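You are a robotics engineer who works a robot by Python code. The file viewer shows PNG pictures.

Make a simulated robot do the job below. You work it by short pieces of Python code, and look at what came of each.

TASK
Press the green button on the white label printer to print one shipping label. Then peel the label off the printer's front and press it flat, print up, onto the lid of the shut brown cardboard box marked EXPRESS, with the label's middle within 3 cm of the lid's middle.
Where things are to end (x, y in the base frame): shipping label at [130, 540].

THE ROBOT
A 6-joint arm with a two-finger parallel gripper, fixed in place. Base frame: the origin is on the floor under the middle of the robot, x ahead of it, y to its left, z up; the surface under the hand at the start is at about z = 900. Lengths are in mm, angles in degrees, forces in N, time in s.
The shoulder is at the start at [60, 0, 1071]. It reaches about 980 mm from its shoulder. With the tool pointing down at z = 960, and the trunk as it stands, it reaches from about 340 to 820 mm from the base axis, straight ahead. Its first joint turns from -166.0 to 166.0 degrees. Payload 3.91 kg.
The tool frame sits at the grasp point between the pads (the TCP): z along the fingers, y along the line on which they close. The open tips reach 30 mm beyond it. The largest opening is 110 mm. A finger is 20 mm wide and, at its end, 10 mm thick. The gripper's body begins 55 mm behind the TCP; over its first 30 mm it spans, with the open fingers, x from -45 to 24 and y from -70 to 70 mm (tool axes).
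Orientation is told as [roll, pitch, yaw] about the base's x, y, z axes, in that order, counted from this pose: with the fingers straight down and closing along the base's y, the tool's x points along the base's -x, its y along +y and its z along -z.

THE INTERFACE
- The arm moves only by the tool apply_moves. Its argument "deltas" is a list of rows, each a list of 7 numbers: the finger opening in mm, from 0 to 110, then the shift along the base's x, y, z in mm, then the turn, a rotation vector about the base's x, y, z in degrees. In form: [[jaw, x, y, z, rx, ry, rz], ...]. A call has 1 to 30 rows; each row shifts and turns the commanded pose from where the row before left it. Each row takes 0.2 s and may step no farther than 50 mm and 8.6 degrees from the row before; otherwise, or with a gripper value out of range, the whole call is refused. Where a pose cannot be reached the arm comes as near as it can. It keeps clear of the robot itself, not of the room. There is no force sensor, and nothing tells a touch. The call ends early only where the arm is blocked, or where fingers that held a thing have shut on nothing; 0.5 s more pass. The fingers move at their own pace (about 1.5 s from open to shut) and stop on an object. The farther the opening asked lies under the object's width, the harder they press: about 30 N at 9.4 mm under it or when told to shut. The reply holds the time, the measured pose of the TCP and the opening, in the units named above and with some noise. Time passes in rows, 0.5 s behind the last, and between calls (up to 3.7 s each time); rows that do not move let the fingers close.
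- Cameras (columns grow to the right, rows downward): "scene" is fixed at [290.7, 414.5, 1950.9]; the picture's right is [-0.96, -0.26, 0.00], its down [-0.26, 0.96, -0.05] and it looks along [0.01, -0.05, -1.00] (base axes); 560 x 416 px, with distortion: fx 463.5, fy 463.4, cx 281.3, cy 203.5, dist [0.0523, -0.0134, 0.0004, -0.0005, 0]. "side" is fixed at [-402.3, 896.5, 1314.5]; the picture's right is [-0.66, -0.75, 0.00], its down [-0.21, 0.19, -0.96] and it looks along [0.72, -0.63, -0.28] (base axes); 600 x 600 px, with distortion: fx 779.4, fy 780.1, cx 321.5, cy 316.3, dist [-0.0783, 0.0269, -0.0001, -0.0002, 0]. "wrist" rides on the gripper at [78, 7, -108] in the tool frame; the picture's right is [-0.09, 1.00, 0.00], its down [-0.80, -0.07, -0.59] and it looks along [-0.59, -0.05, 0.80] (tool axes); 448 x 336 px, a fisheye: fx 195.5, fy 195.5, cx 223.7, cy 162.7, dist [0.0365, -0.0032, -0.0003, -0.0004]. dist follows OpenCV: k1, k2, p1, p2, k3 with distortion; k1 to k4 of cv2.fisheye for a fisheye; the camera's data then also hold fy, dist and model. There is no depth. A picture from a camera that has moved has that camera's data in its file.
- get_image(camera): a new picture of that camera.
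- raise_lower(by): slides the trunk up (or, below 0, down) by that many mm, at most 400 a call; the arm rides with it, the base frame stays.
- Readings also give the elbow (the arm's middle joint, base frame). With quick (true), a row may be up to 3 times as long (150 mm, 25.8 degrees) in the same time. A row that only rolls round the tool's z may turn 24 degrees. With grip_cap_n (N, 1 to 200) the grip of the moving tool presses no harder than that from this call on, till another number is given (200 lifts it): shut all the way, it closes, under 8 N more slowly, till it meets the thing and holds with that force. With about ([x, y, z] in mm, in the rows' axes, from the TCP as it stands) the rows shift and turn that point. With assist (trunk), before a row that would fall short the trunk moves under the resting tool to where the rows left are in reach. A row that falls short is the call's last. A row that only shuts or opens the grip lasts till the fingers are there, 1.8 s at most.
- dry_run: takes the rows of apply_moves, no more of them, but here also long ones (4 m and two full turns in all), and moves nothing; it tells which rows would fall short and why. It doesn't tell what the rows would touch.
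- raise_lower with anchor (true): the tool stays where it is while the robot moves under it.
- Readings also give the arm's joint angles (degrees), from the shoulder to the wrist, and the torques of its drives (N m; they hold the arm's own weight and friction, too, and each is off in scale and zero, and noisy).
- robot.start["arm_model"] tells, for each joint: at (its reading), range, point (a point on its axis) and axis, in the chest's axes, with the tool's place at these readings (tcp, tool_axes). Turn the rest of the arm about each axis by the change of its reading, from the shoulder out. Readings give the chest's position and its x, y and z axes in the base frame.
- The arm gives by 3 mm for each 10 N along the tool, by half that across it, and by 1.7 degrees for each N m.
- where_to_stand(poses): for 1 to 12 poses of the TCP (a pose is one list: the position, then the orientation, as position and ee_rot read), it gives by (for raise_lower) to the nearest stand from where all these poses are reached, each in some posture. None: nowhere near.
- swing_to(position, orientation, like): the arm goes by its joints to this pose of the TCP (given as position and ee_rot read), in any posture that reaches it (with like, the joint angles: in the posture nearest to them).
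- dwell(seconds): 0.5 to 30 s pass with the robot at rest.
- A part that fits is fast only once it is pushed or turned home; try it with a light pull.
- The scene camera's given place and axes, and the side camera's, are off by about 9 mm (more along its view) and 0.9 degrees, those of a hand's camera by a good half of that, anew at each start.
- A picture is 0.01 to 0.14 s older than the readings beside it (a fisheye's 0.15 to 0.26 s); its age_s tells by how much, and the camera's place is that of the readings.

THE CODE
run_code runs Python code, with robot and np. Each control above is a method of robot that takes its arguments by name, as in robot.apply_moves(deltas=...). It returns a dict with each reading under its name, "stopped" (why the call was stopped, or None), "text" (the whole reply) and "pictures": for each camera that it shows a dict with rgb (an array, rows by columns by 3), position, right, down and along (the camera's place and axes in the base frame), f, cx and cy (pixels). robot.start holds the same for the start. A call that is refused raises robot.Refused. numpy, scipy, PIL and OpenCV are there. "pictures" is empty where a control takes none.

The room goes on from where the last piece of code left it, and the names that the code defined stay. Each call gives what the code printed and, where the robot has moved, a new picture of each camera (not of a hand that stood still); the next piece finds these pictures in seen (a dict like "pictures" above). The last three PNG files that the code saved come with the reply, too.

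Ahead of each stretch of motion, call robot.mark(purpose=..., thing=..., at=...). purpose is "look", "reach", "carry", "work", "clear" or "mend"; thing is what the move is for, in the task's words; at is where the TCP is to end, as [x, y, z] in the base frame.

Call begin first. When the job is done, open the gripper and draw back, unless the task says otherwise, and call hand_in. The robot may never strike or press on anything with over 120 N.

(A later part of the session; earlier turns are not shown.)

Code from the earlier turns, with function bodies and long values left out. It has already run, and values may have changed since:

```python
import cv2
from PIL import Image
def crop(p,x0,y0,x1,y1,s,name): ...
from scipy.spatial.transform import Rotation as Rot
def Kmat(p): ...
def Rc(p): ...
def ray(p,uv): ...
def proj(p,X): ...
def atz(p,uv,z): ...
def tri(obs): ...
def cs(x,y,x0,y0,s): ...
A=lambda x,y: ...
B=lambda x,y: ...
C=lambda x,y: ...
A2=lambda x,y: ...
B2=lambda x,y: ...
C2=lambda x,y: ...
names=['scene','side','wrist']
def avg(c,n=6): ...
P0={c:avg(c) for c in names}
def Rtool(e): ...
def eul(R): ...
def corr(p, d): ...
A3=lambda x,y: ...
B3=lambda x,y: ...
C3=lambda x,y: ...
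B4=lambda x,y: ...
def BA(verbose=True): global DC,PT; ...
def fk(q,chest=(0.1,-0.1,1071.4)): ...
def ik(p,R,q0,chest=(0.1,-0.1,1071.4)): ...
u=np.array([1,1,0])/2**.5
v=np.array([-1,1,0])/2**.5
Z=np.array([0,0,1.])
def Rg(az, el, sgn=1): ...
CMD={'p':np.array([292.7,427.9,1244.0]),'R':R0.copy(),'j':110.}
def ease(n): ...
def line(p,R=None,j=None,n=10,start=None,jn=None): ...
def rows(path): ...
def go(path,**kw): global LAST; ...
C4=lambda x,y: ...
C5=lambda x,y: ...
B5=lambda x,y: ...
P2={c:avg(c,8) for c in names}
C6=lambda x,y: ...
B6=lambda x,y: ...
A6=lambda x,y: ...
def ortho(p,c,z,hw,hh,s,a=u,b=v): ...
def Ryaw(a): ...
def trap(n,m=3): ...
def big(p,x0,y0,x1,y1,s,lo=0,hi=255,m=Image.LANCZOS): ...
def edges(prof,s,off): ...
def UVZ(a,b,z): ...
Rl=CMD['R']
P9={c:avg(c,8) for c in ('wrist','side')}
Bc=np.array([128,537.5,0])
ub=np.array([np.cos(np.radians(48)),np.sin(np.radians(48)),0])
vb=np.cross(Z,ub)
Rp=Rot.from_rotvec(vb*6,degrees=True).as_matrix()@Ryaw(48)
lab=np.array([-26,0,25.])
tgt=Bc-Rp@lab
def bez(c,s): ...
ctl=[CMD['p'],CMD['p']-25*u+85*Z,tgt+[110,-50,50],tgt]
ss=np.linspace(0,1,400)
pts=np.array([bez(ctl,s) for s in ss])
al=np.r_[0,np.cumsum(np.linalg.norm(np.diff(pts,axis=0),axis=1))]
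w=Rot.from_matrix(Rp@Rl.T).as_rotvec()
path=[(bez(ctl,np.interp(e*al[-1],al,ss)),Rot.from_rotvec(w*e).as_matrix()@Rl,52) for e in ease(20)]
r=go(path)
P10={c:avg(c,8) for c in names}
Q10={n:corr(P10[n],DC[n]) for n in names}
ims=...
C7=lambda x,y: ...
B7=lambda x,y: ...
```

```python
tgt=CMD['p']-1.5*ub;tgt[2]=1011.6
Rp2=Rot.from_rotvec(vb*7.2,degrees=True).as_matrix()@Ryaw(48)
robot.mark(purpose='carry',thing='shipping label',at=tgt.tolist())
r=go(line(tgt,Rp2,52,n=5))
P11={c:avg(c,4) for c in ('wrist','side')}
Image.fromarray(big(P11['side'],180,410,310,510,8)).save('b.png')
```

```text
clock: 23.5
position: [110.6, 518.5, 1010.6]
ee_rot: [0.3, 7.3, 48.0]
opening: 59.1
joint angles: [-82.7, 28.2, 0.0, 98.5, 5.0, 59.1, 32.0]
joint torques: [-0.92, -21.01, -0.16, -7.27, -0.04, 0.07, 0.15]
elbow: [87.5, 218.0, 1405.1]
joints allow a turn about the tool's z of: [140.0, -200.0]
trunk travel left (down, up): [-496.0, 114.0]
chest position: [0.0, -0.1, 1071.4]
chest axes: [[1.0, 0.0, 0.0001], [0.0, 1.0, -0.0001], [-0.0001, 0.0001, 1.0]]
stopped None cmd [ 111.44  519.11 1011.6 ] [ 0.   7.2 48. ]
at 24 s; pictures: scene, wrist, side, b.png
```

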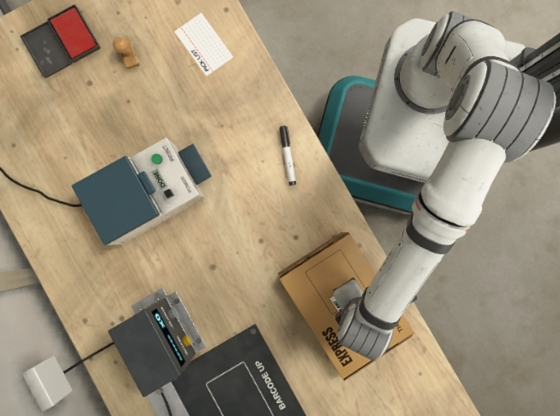

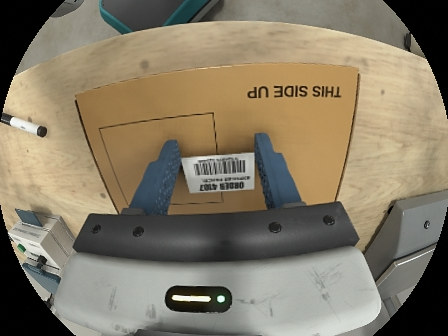

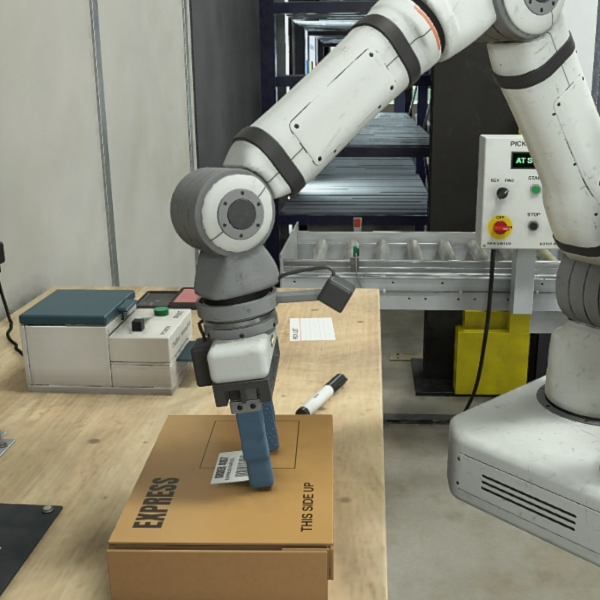

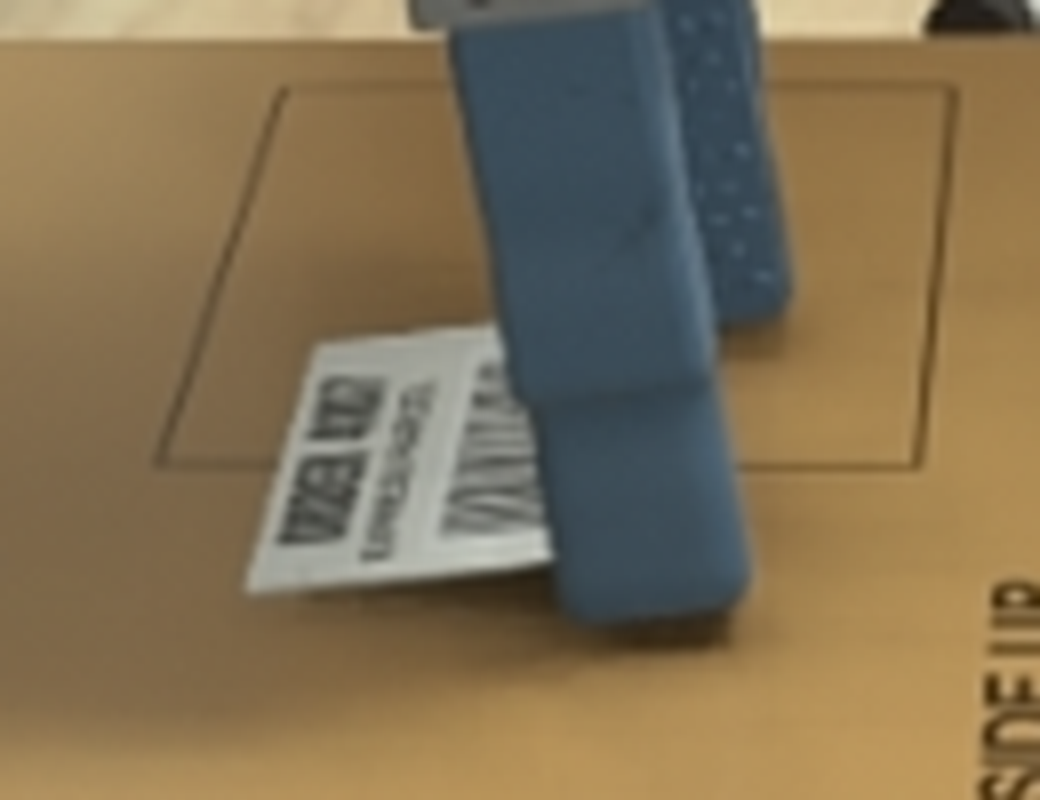

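```python
p0=CMD['p'].copy();Rv=Ryaw(48)
Lm=np.array([126.2,535.8,1021])
robot.mark(purpose='clear',thing='shipping label',at=p0.tolist())
r=go([(p0,Rp2,68),(p0,Rp2,68),(p0,Rp2,68)],grip_cap_n=200)
if r['opening']>63:
    ctl=[p0,p0+12*Z,Lm]
    w=Rot.from_matrix(Rv@Rp2.T).as_rotvec()
    path=[(bez(ctl,e),Rot.from_rotvec(w*e).as_matrix()@Rp2,68 if i<3 else 0) for i,e in enumerate(ease(8))]
    robot.mark(purpose='reach',thing='shipping label',at=Lm.tolist())
    r=go(path)
P12={c:avg(c,4) for c in ('wrist','side')}
Image.fromarray(big(P12['wrist'],145,90,295,200,8)).save('a.png')
Image.fromarray(big(P12['side'],180,410,310,510,8)).save('b.png')
```

```text
clock: 24.7
position: [110.6, 518.6, 1010.3]
ee_rot: [0.2, 7.3, 48.0]
opening: 68.5
joint angles: [-82.7, 28.2, 0.0, 98.5, 5.0, 59.1, 32.0]
joint torques: [-0.04, -21.09, -0.39, -7.58, 0.02, 0.13, 0.11]
elbow: [87.5, 218.0, 1405.1]
joints allow a turn about the tool's z of: [140.0, -200.0]
trunk travel left (down, up): [-496.0, 114.0]
chest position: [0.1, -0.1, 1071.4]
chest axes: [[1.0, 0.0, 0.0], [0.0, 1.0, -0.0001], [0.0, 0.0001, 1.0]]
stopped None cmd [ 111.44  519.11 1011.6 ] [ 0.   7.2 48. ]
clock: 26.6
position: [125.5, 535.5, 1020.8]
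ee_rot: [0.1, 0.3, 47.9]
opening: 0.0
joint angles: [-83.0, 27.2, 0.0, 98.2, 0.2, 54.8, 35.0]
joint torques: [-0.75, -20.39, -0.51, -7.69, -0.06, 0.08, 0.16]
elbow: [86.8, 214.0, 1408.9]
joints allow a turn about the tool's z of: [130.0, -200.0]
trunk travel left (down, up): [-496.0, 114.0]
chest position: [0.1, -0.1, 1071.4]
chest axes: [[1.0, 0.0, 0.0], [0.0, 1.0, -0.0001], [0.0, 0.0001, 1.0]]
stopped None cmd [ 126.2  535.8 1021. ] [ 0.  0. 48.]
at 27 s; pictures: scene, wrist, side, a.png, b.png
```

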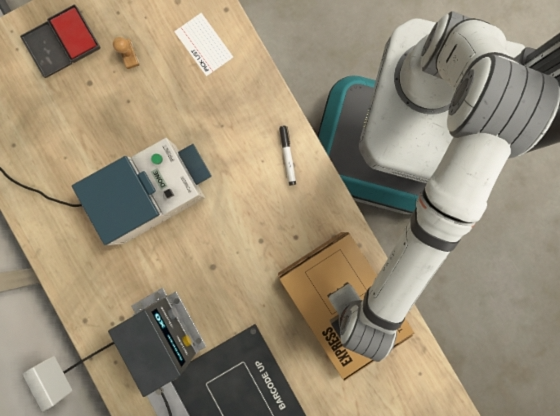

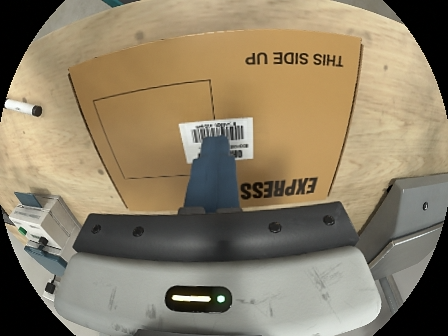

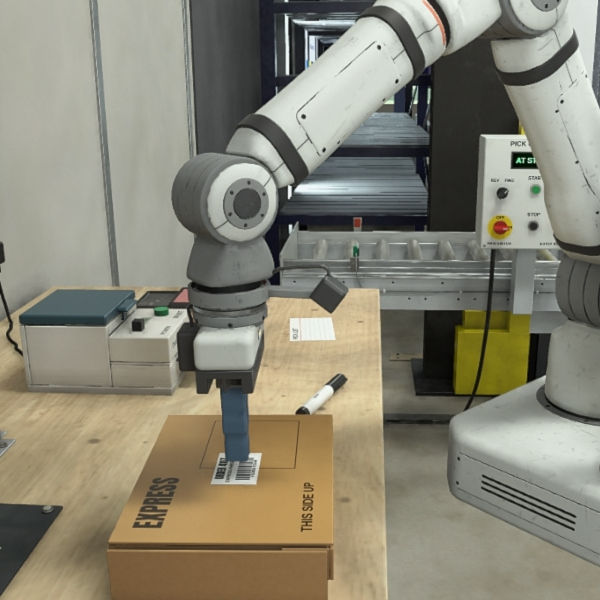

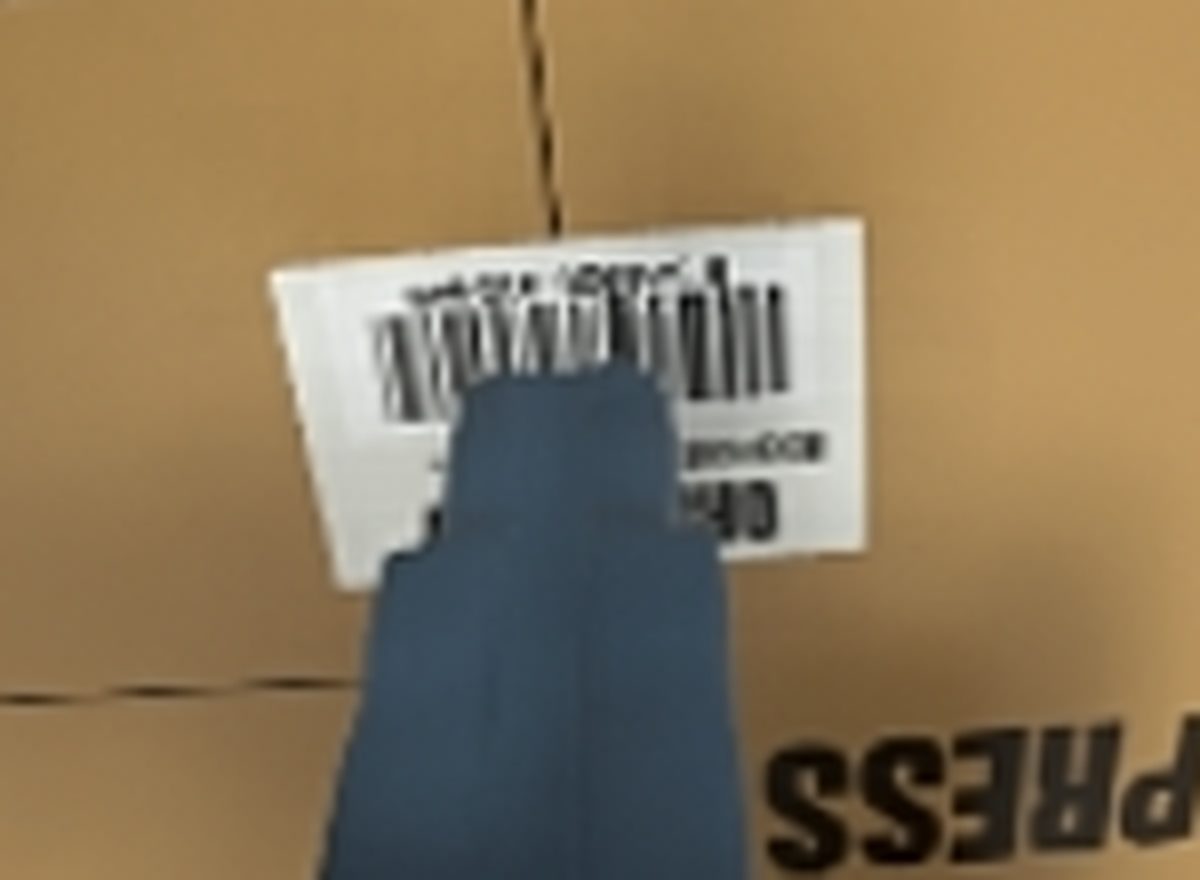

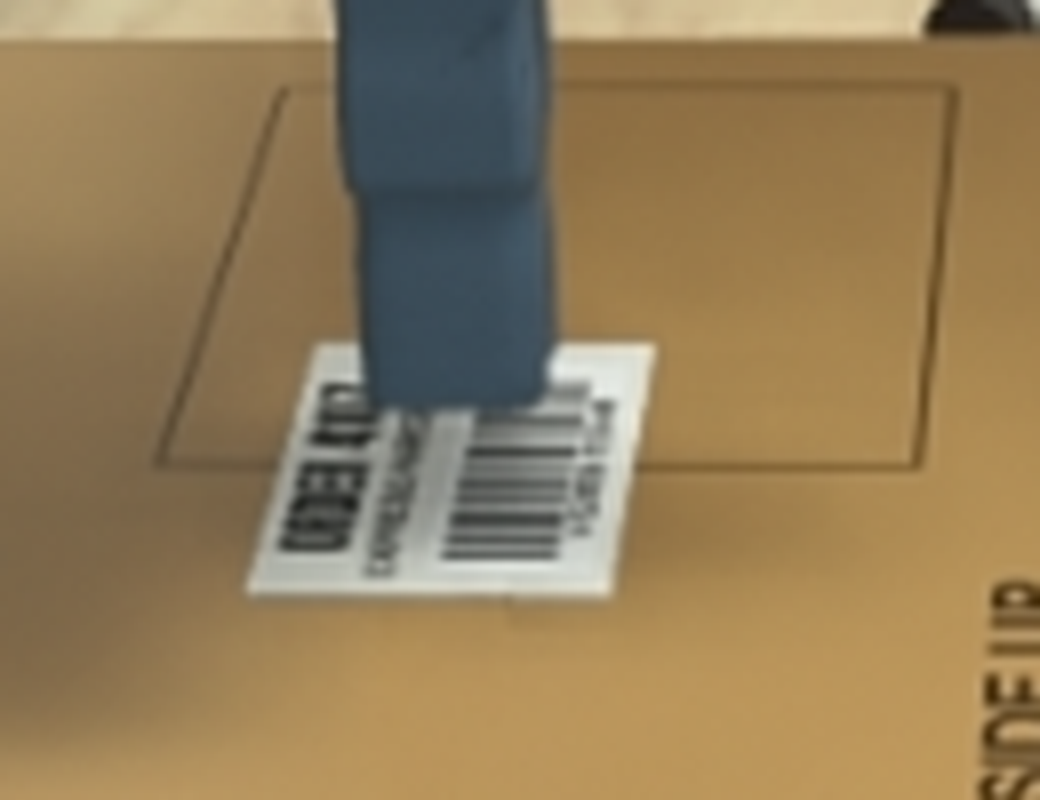

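```python
tgt=CMD['p'].copy();tgt[2]=1004.8
robot.mark(purpose='work',thing='shipping label',at=tgt.tolist())
r=go(line(tgt,None,0,n=6)+[(tgt,Rv,0)]*5)
P13={c:avg(c,4) for c in ('wrist','side')}
Image.fromarray(big(P13['side'],100,400,350,600,5)).save('b.png')
```

```text
clock: 28.9
position: [125.2, 535.9, 1007.9]
ee_rot: [0.0, 0.0, 47.9]
opening: 0.0
joint angles: [-82.9, 28.1, 0.0, 98.9, 0.2, 53.0, 34.9]
joint torques: [-0.04, -15.7, -0.13, -4.86, 0.01, -0.26, 0.08]
elbow: [89.1, 219.7, 1407.0]
joints allow a turn about the tool's z of: [130.0, -200.0]
trunk travel left (down, up): [-496.0, 114.0]
chest position: [-0.0, -0.0, 1070.9]
chest axes: [[1.0, 0.0, 0.0002], [0.0, 1.0, 0.0005], [-0.0002, -0.0005, 1.0]]
stopped None cmd [ 126.2  535.8 1004.8] [ 0.  0. 48.]
at 29 s; pictures: scene, wrist, side, b.png
```

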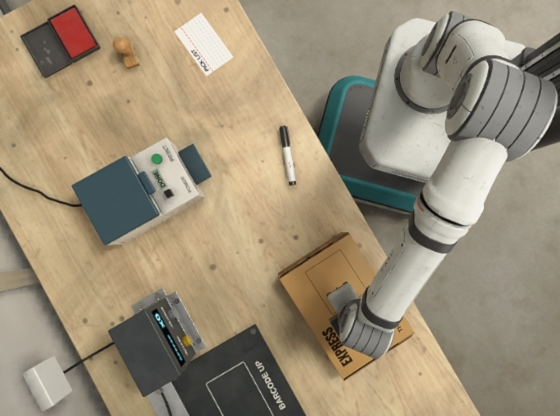

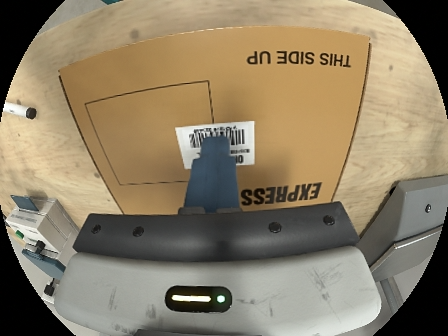

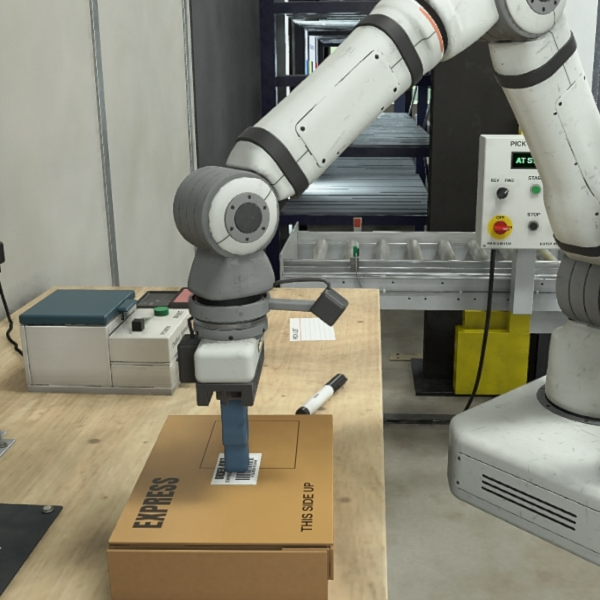

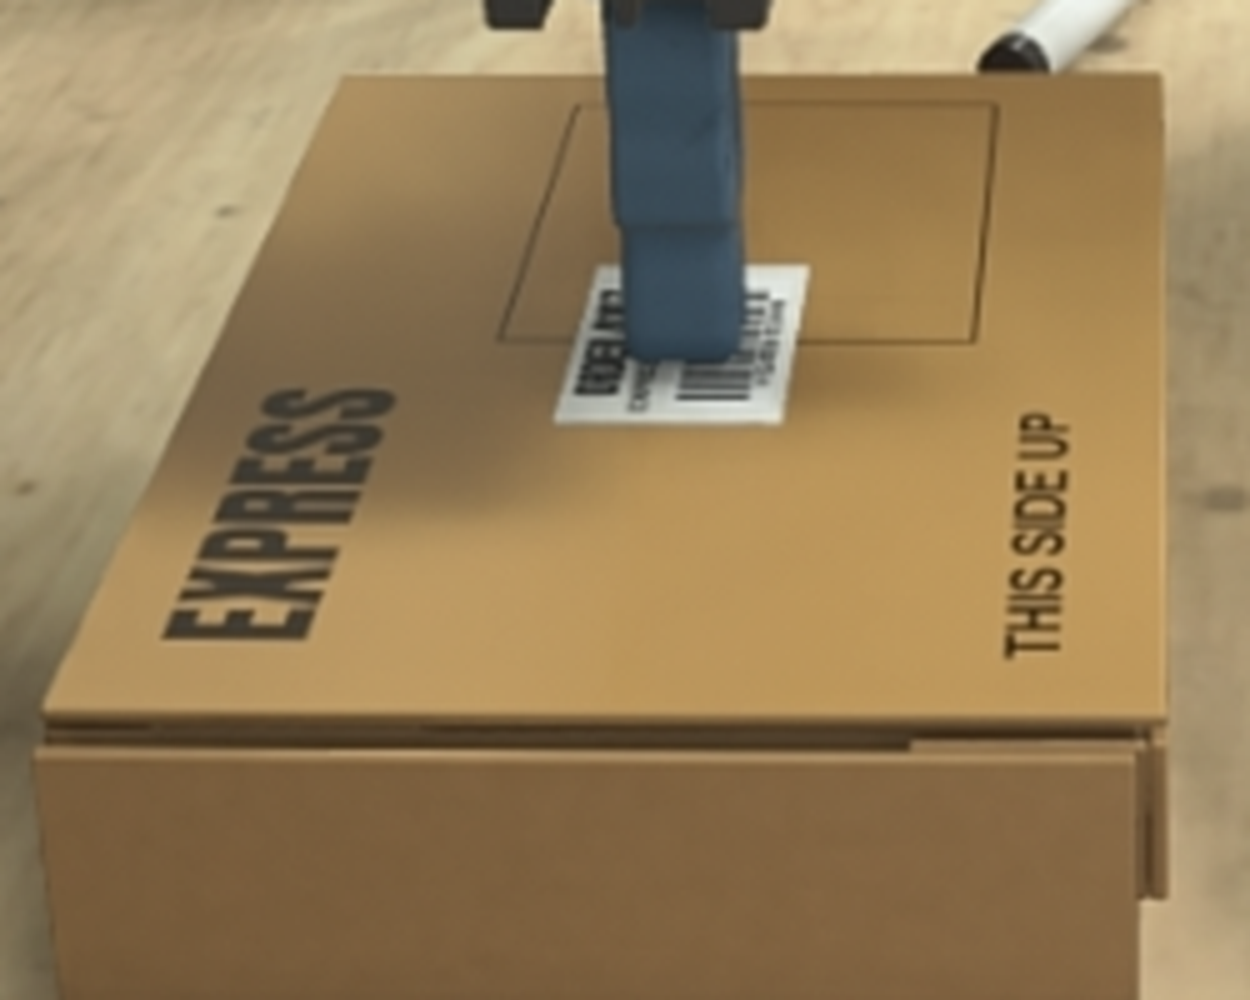

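```python
tgt=CMD['p'].copy();tgt[2]=1002.7
robot.mark(purpose='work',thing='shipping label',at=tgt.tolist())
r=go(line(tgt,None,0,n=2)+[(tgt,Rv,0)]*5)
up=tgt.copy();up[2]=1130
robot.mark(purpose='clear',thing='shipping label',at=up.tolist())
path=[(p,R,0 if i<3 else 110) for i,(p,R,j) in enumerate(line(up,None,0,n=10))]
r=go(path)
P14={c:avg(c,6) for c in names};Q14={n:corr(P14[n],DC[n]) for n in names}
ims=[ortho(Q14[n],Bc,980,140,100,4,a=vb,b=-ub) for n in('wrist','side')]
for im in ims:
    f=im.astype(float);m=((f[:,:,2]/(f[:,:,0]+1)>.85)&(f.mean(2)>110)).astype(np.uint8);m[:290]=0;m[510:]=0;m[:,:400]=0;m[:,720:]=0
    (cx,cy),(ww,hh),a=cv2.minAreaRect(cv2.findNonZero(m))
    print('label middle',Bc+((cx+.5)/4-140)*vb+((cy+.5)/4-100)*ub,'size',ww/4,hh/4,a)
Image.fromarray(np.vstack(ims)).save('a.png')
Image.fromarray(np.hstack([P0['scene']['rgb'],P14['scene']['rgb']])).save('b.png')
```

```text
clock: 30.4
position: [125.1, 535.8, 1007.9]
ee_rot: [0.0, -0.1, 47.9]
opening: 0.0
joint angles: [-83.0, 28.0, 0.0, 99.0, 0.0, 52.9, 35.1]
joint torques: [-1.81, -13.25, -0.15, -3.35, 0.46, -0.08, 0.08]
elbow: [89.1, 219.7, 1407.0]
joints allow a turn about the tool's z of: [130.0, -200.0]
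trunk travel left (down, up): [-496.0, 114.0]
chest position: [0.2, -0.2, 1070.9]
chest axes: [[1.0, 0.0, 0.0], [0.0, 1.0, 0.0008], [0.0, -0.0008, 1.0]]
stopped None cmd [ 126.2  535.8 1002.7] [ 0.  0. 48.]
clock: 32.7
position: [124.9, 535.2, 1128.0]
ee_rot: [0.0, -0.1, 47.9]
opening: 109.9
joint angles: [-83.0, 21.2, 0.0, 89.7, 0.1, 69.0, 35.0]
joint torques: [0.2, -19.39, -0.27, -8.51, -0.03, 0.03, 0.04]
elbow: [82.7, 178.5, 1430.3]
joints allow a turn about the tool's z of: [130.0, -200.0]
trunk travel left (down, up): [-496.0, 114.0]
chest position: [-0.4, -0.3, 1070.1]
chest axes: [[1.0, 0.0, 0.0], [0.0, 1.0, 0.0], [0.0, 0.0, 1.0]]
stopped None cmd [ 126.2  535.8 1130. ] [ 0.  0. 48.]
label middle [126.35 535.29   0.  ] size 59.74999237060547 39.74999237060547 -0.0
label middle [128.34 536.01   0.  ] size 39.5 59.25 90.0
at 33 s; pictures: scene, wrist, side, a.png, b.png
```

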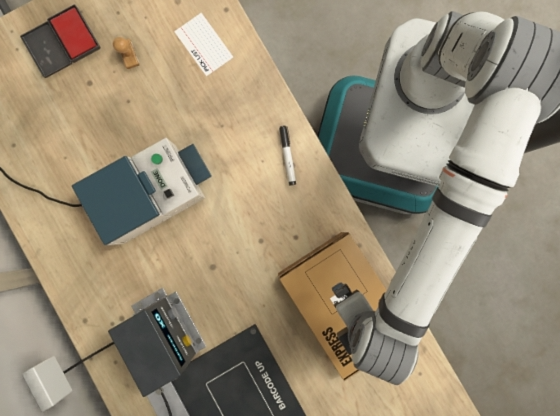

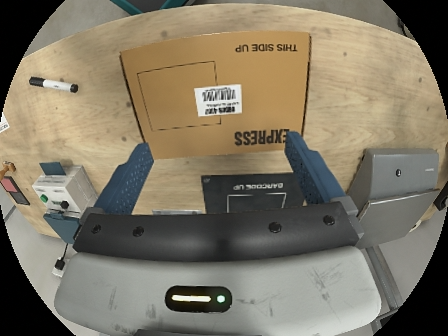

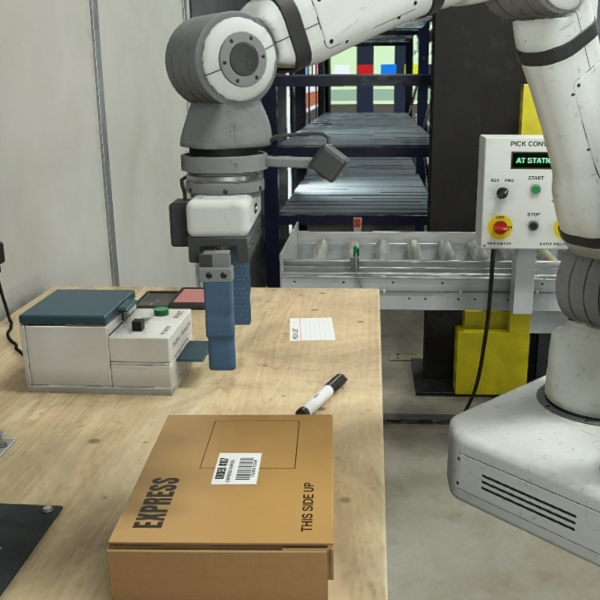

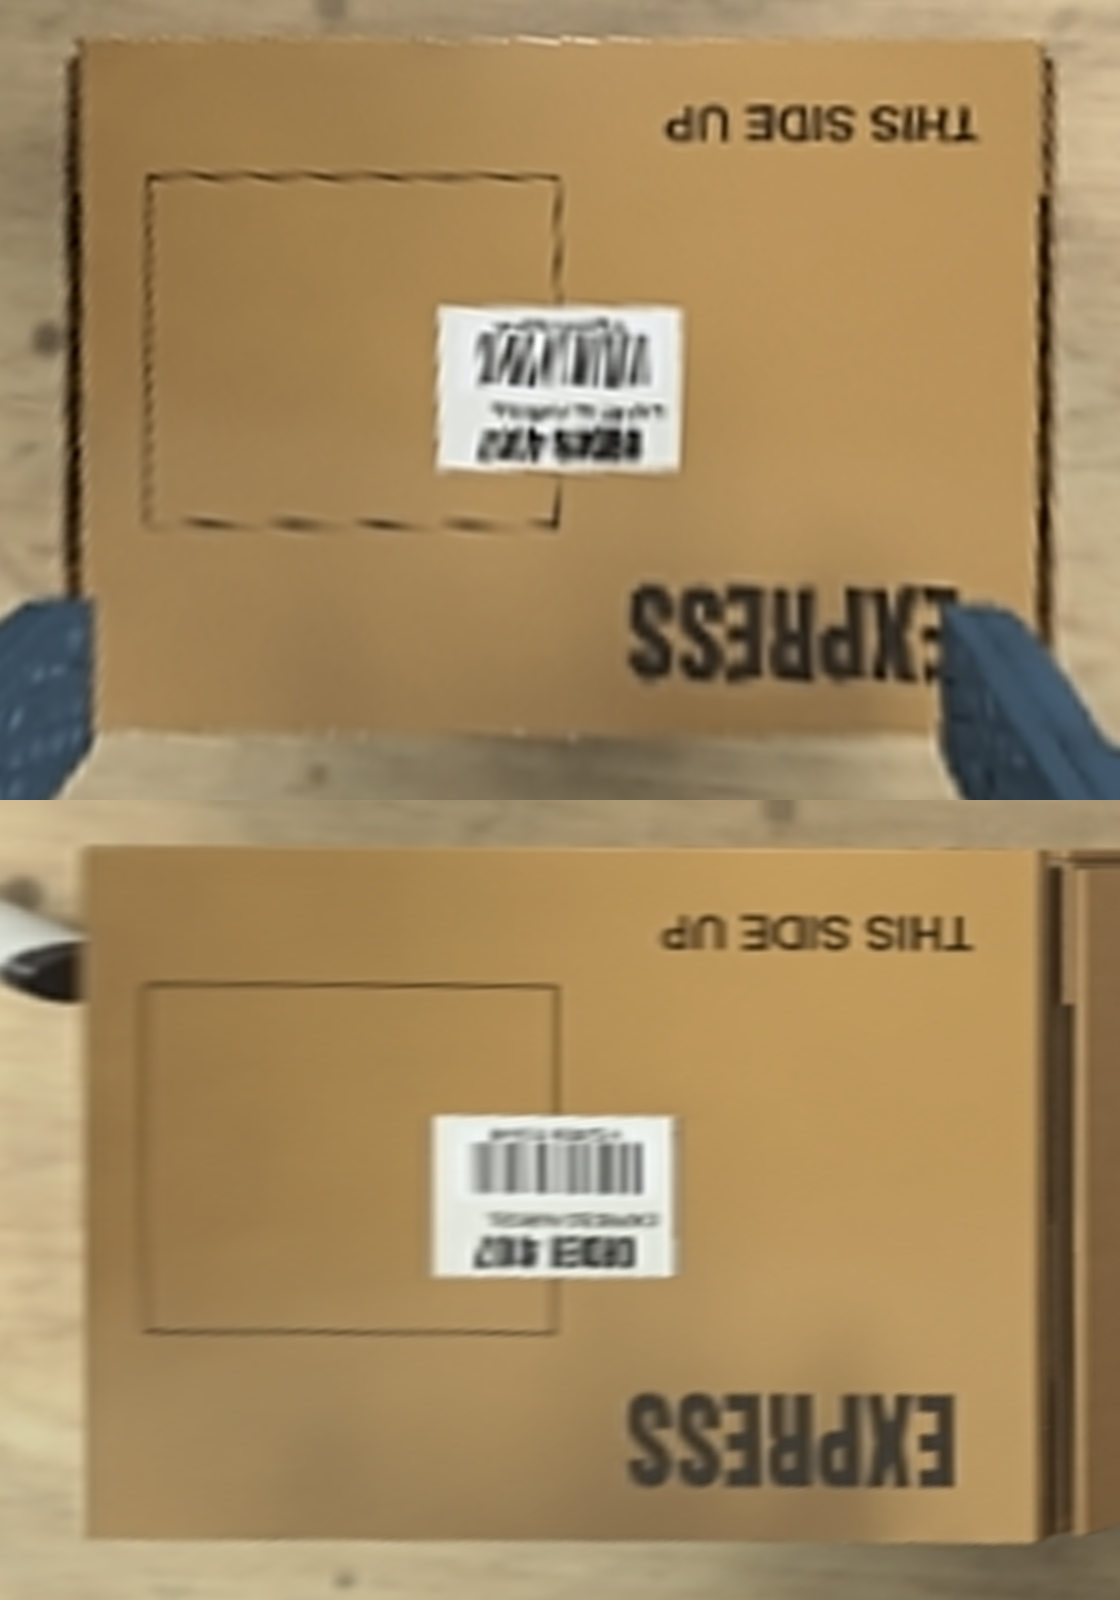

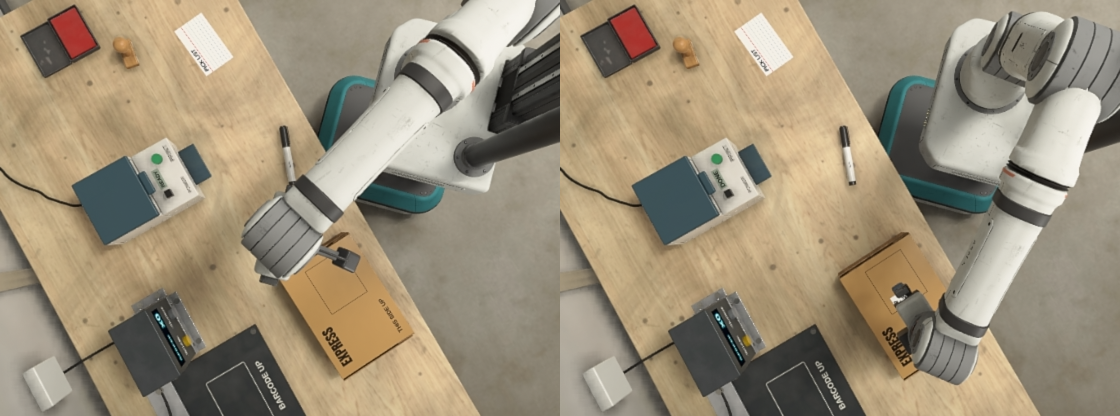

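Request:
hand_in()

```text
Handed in.
```

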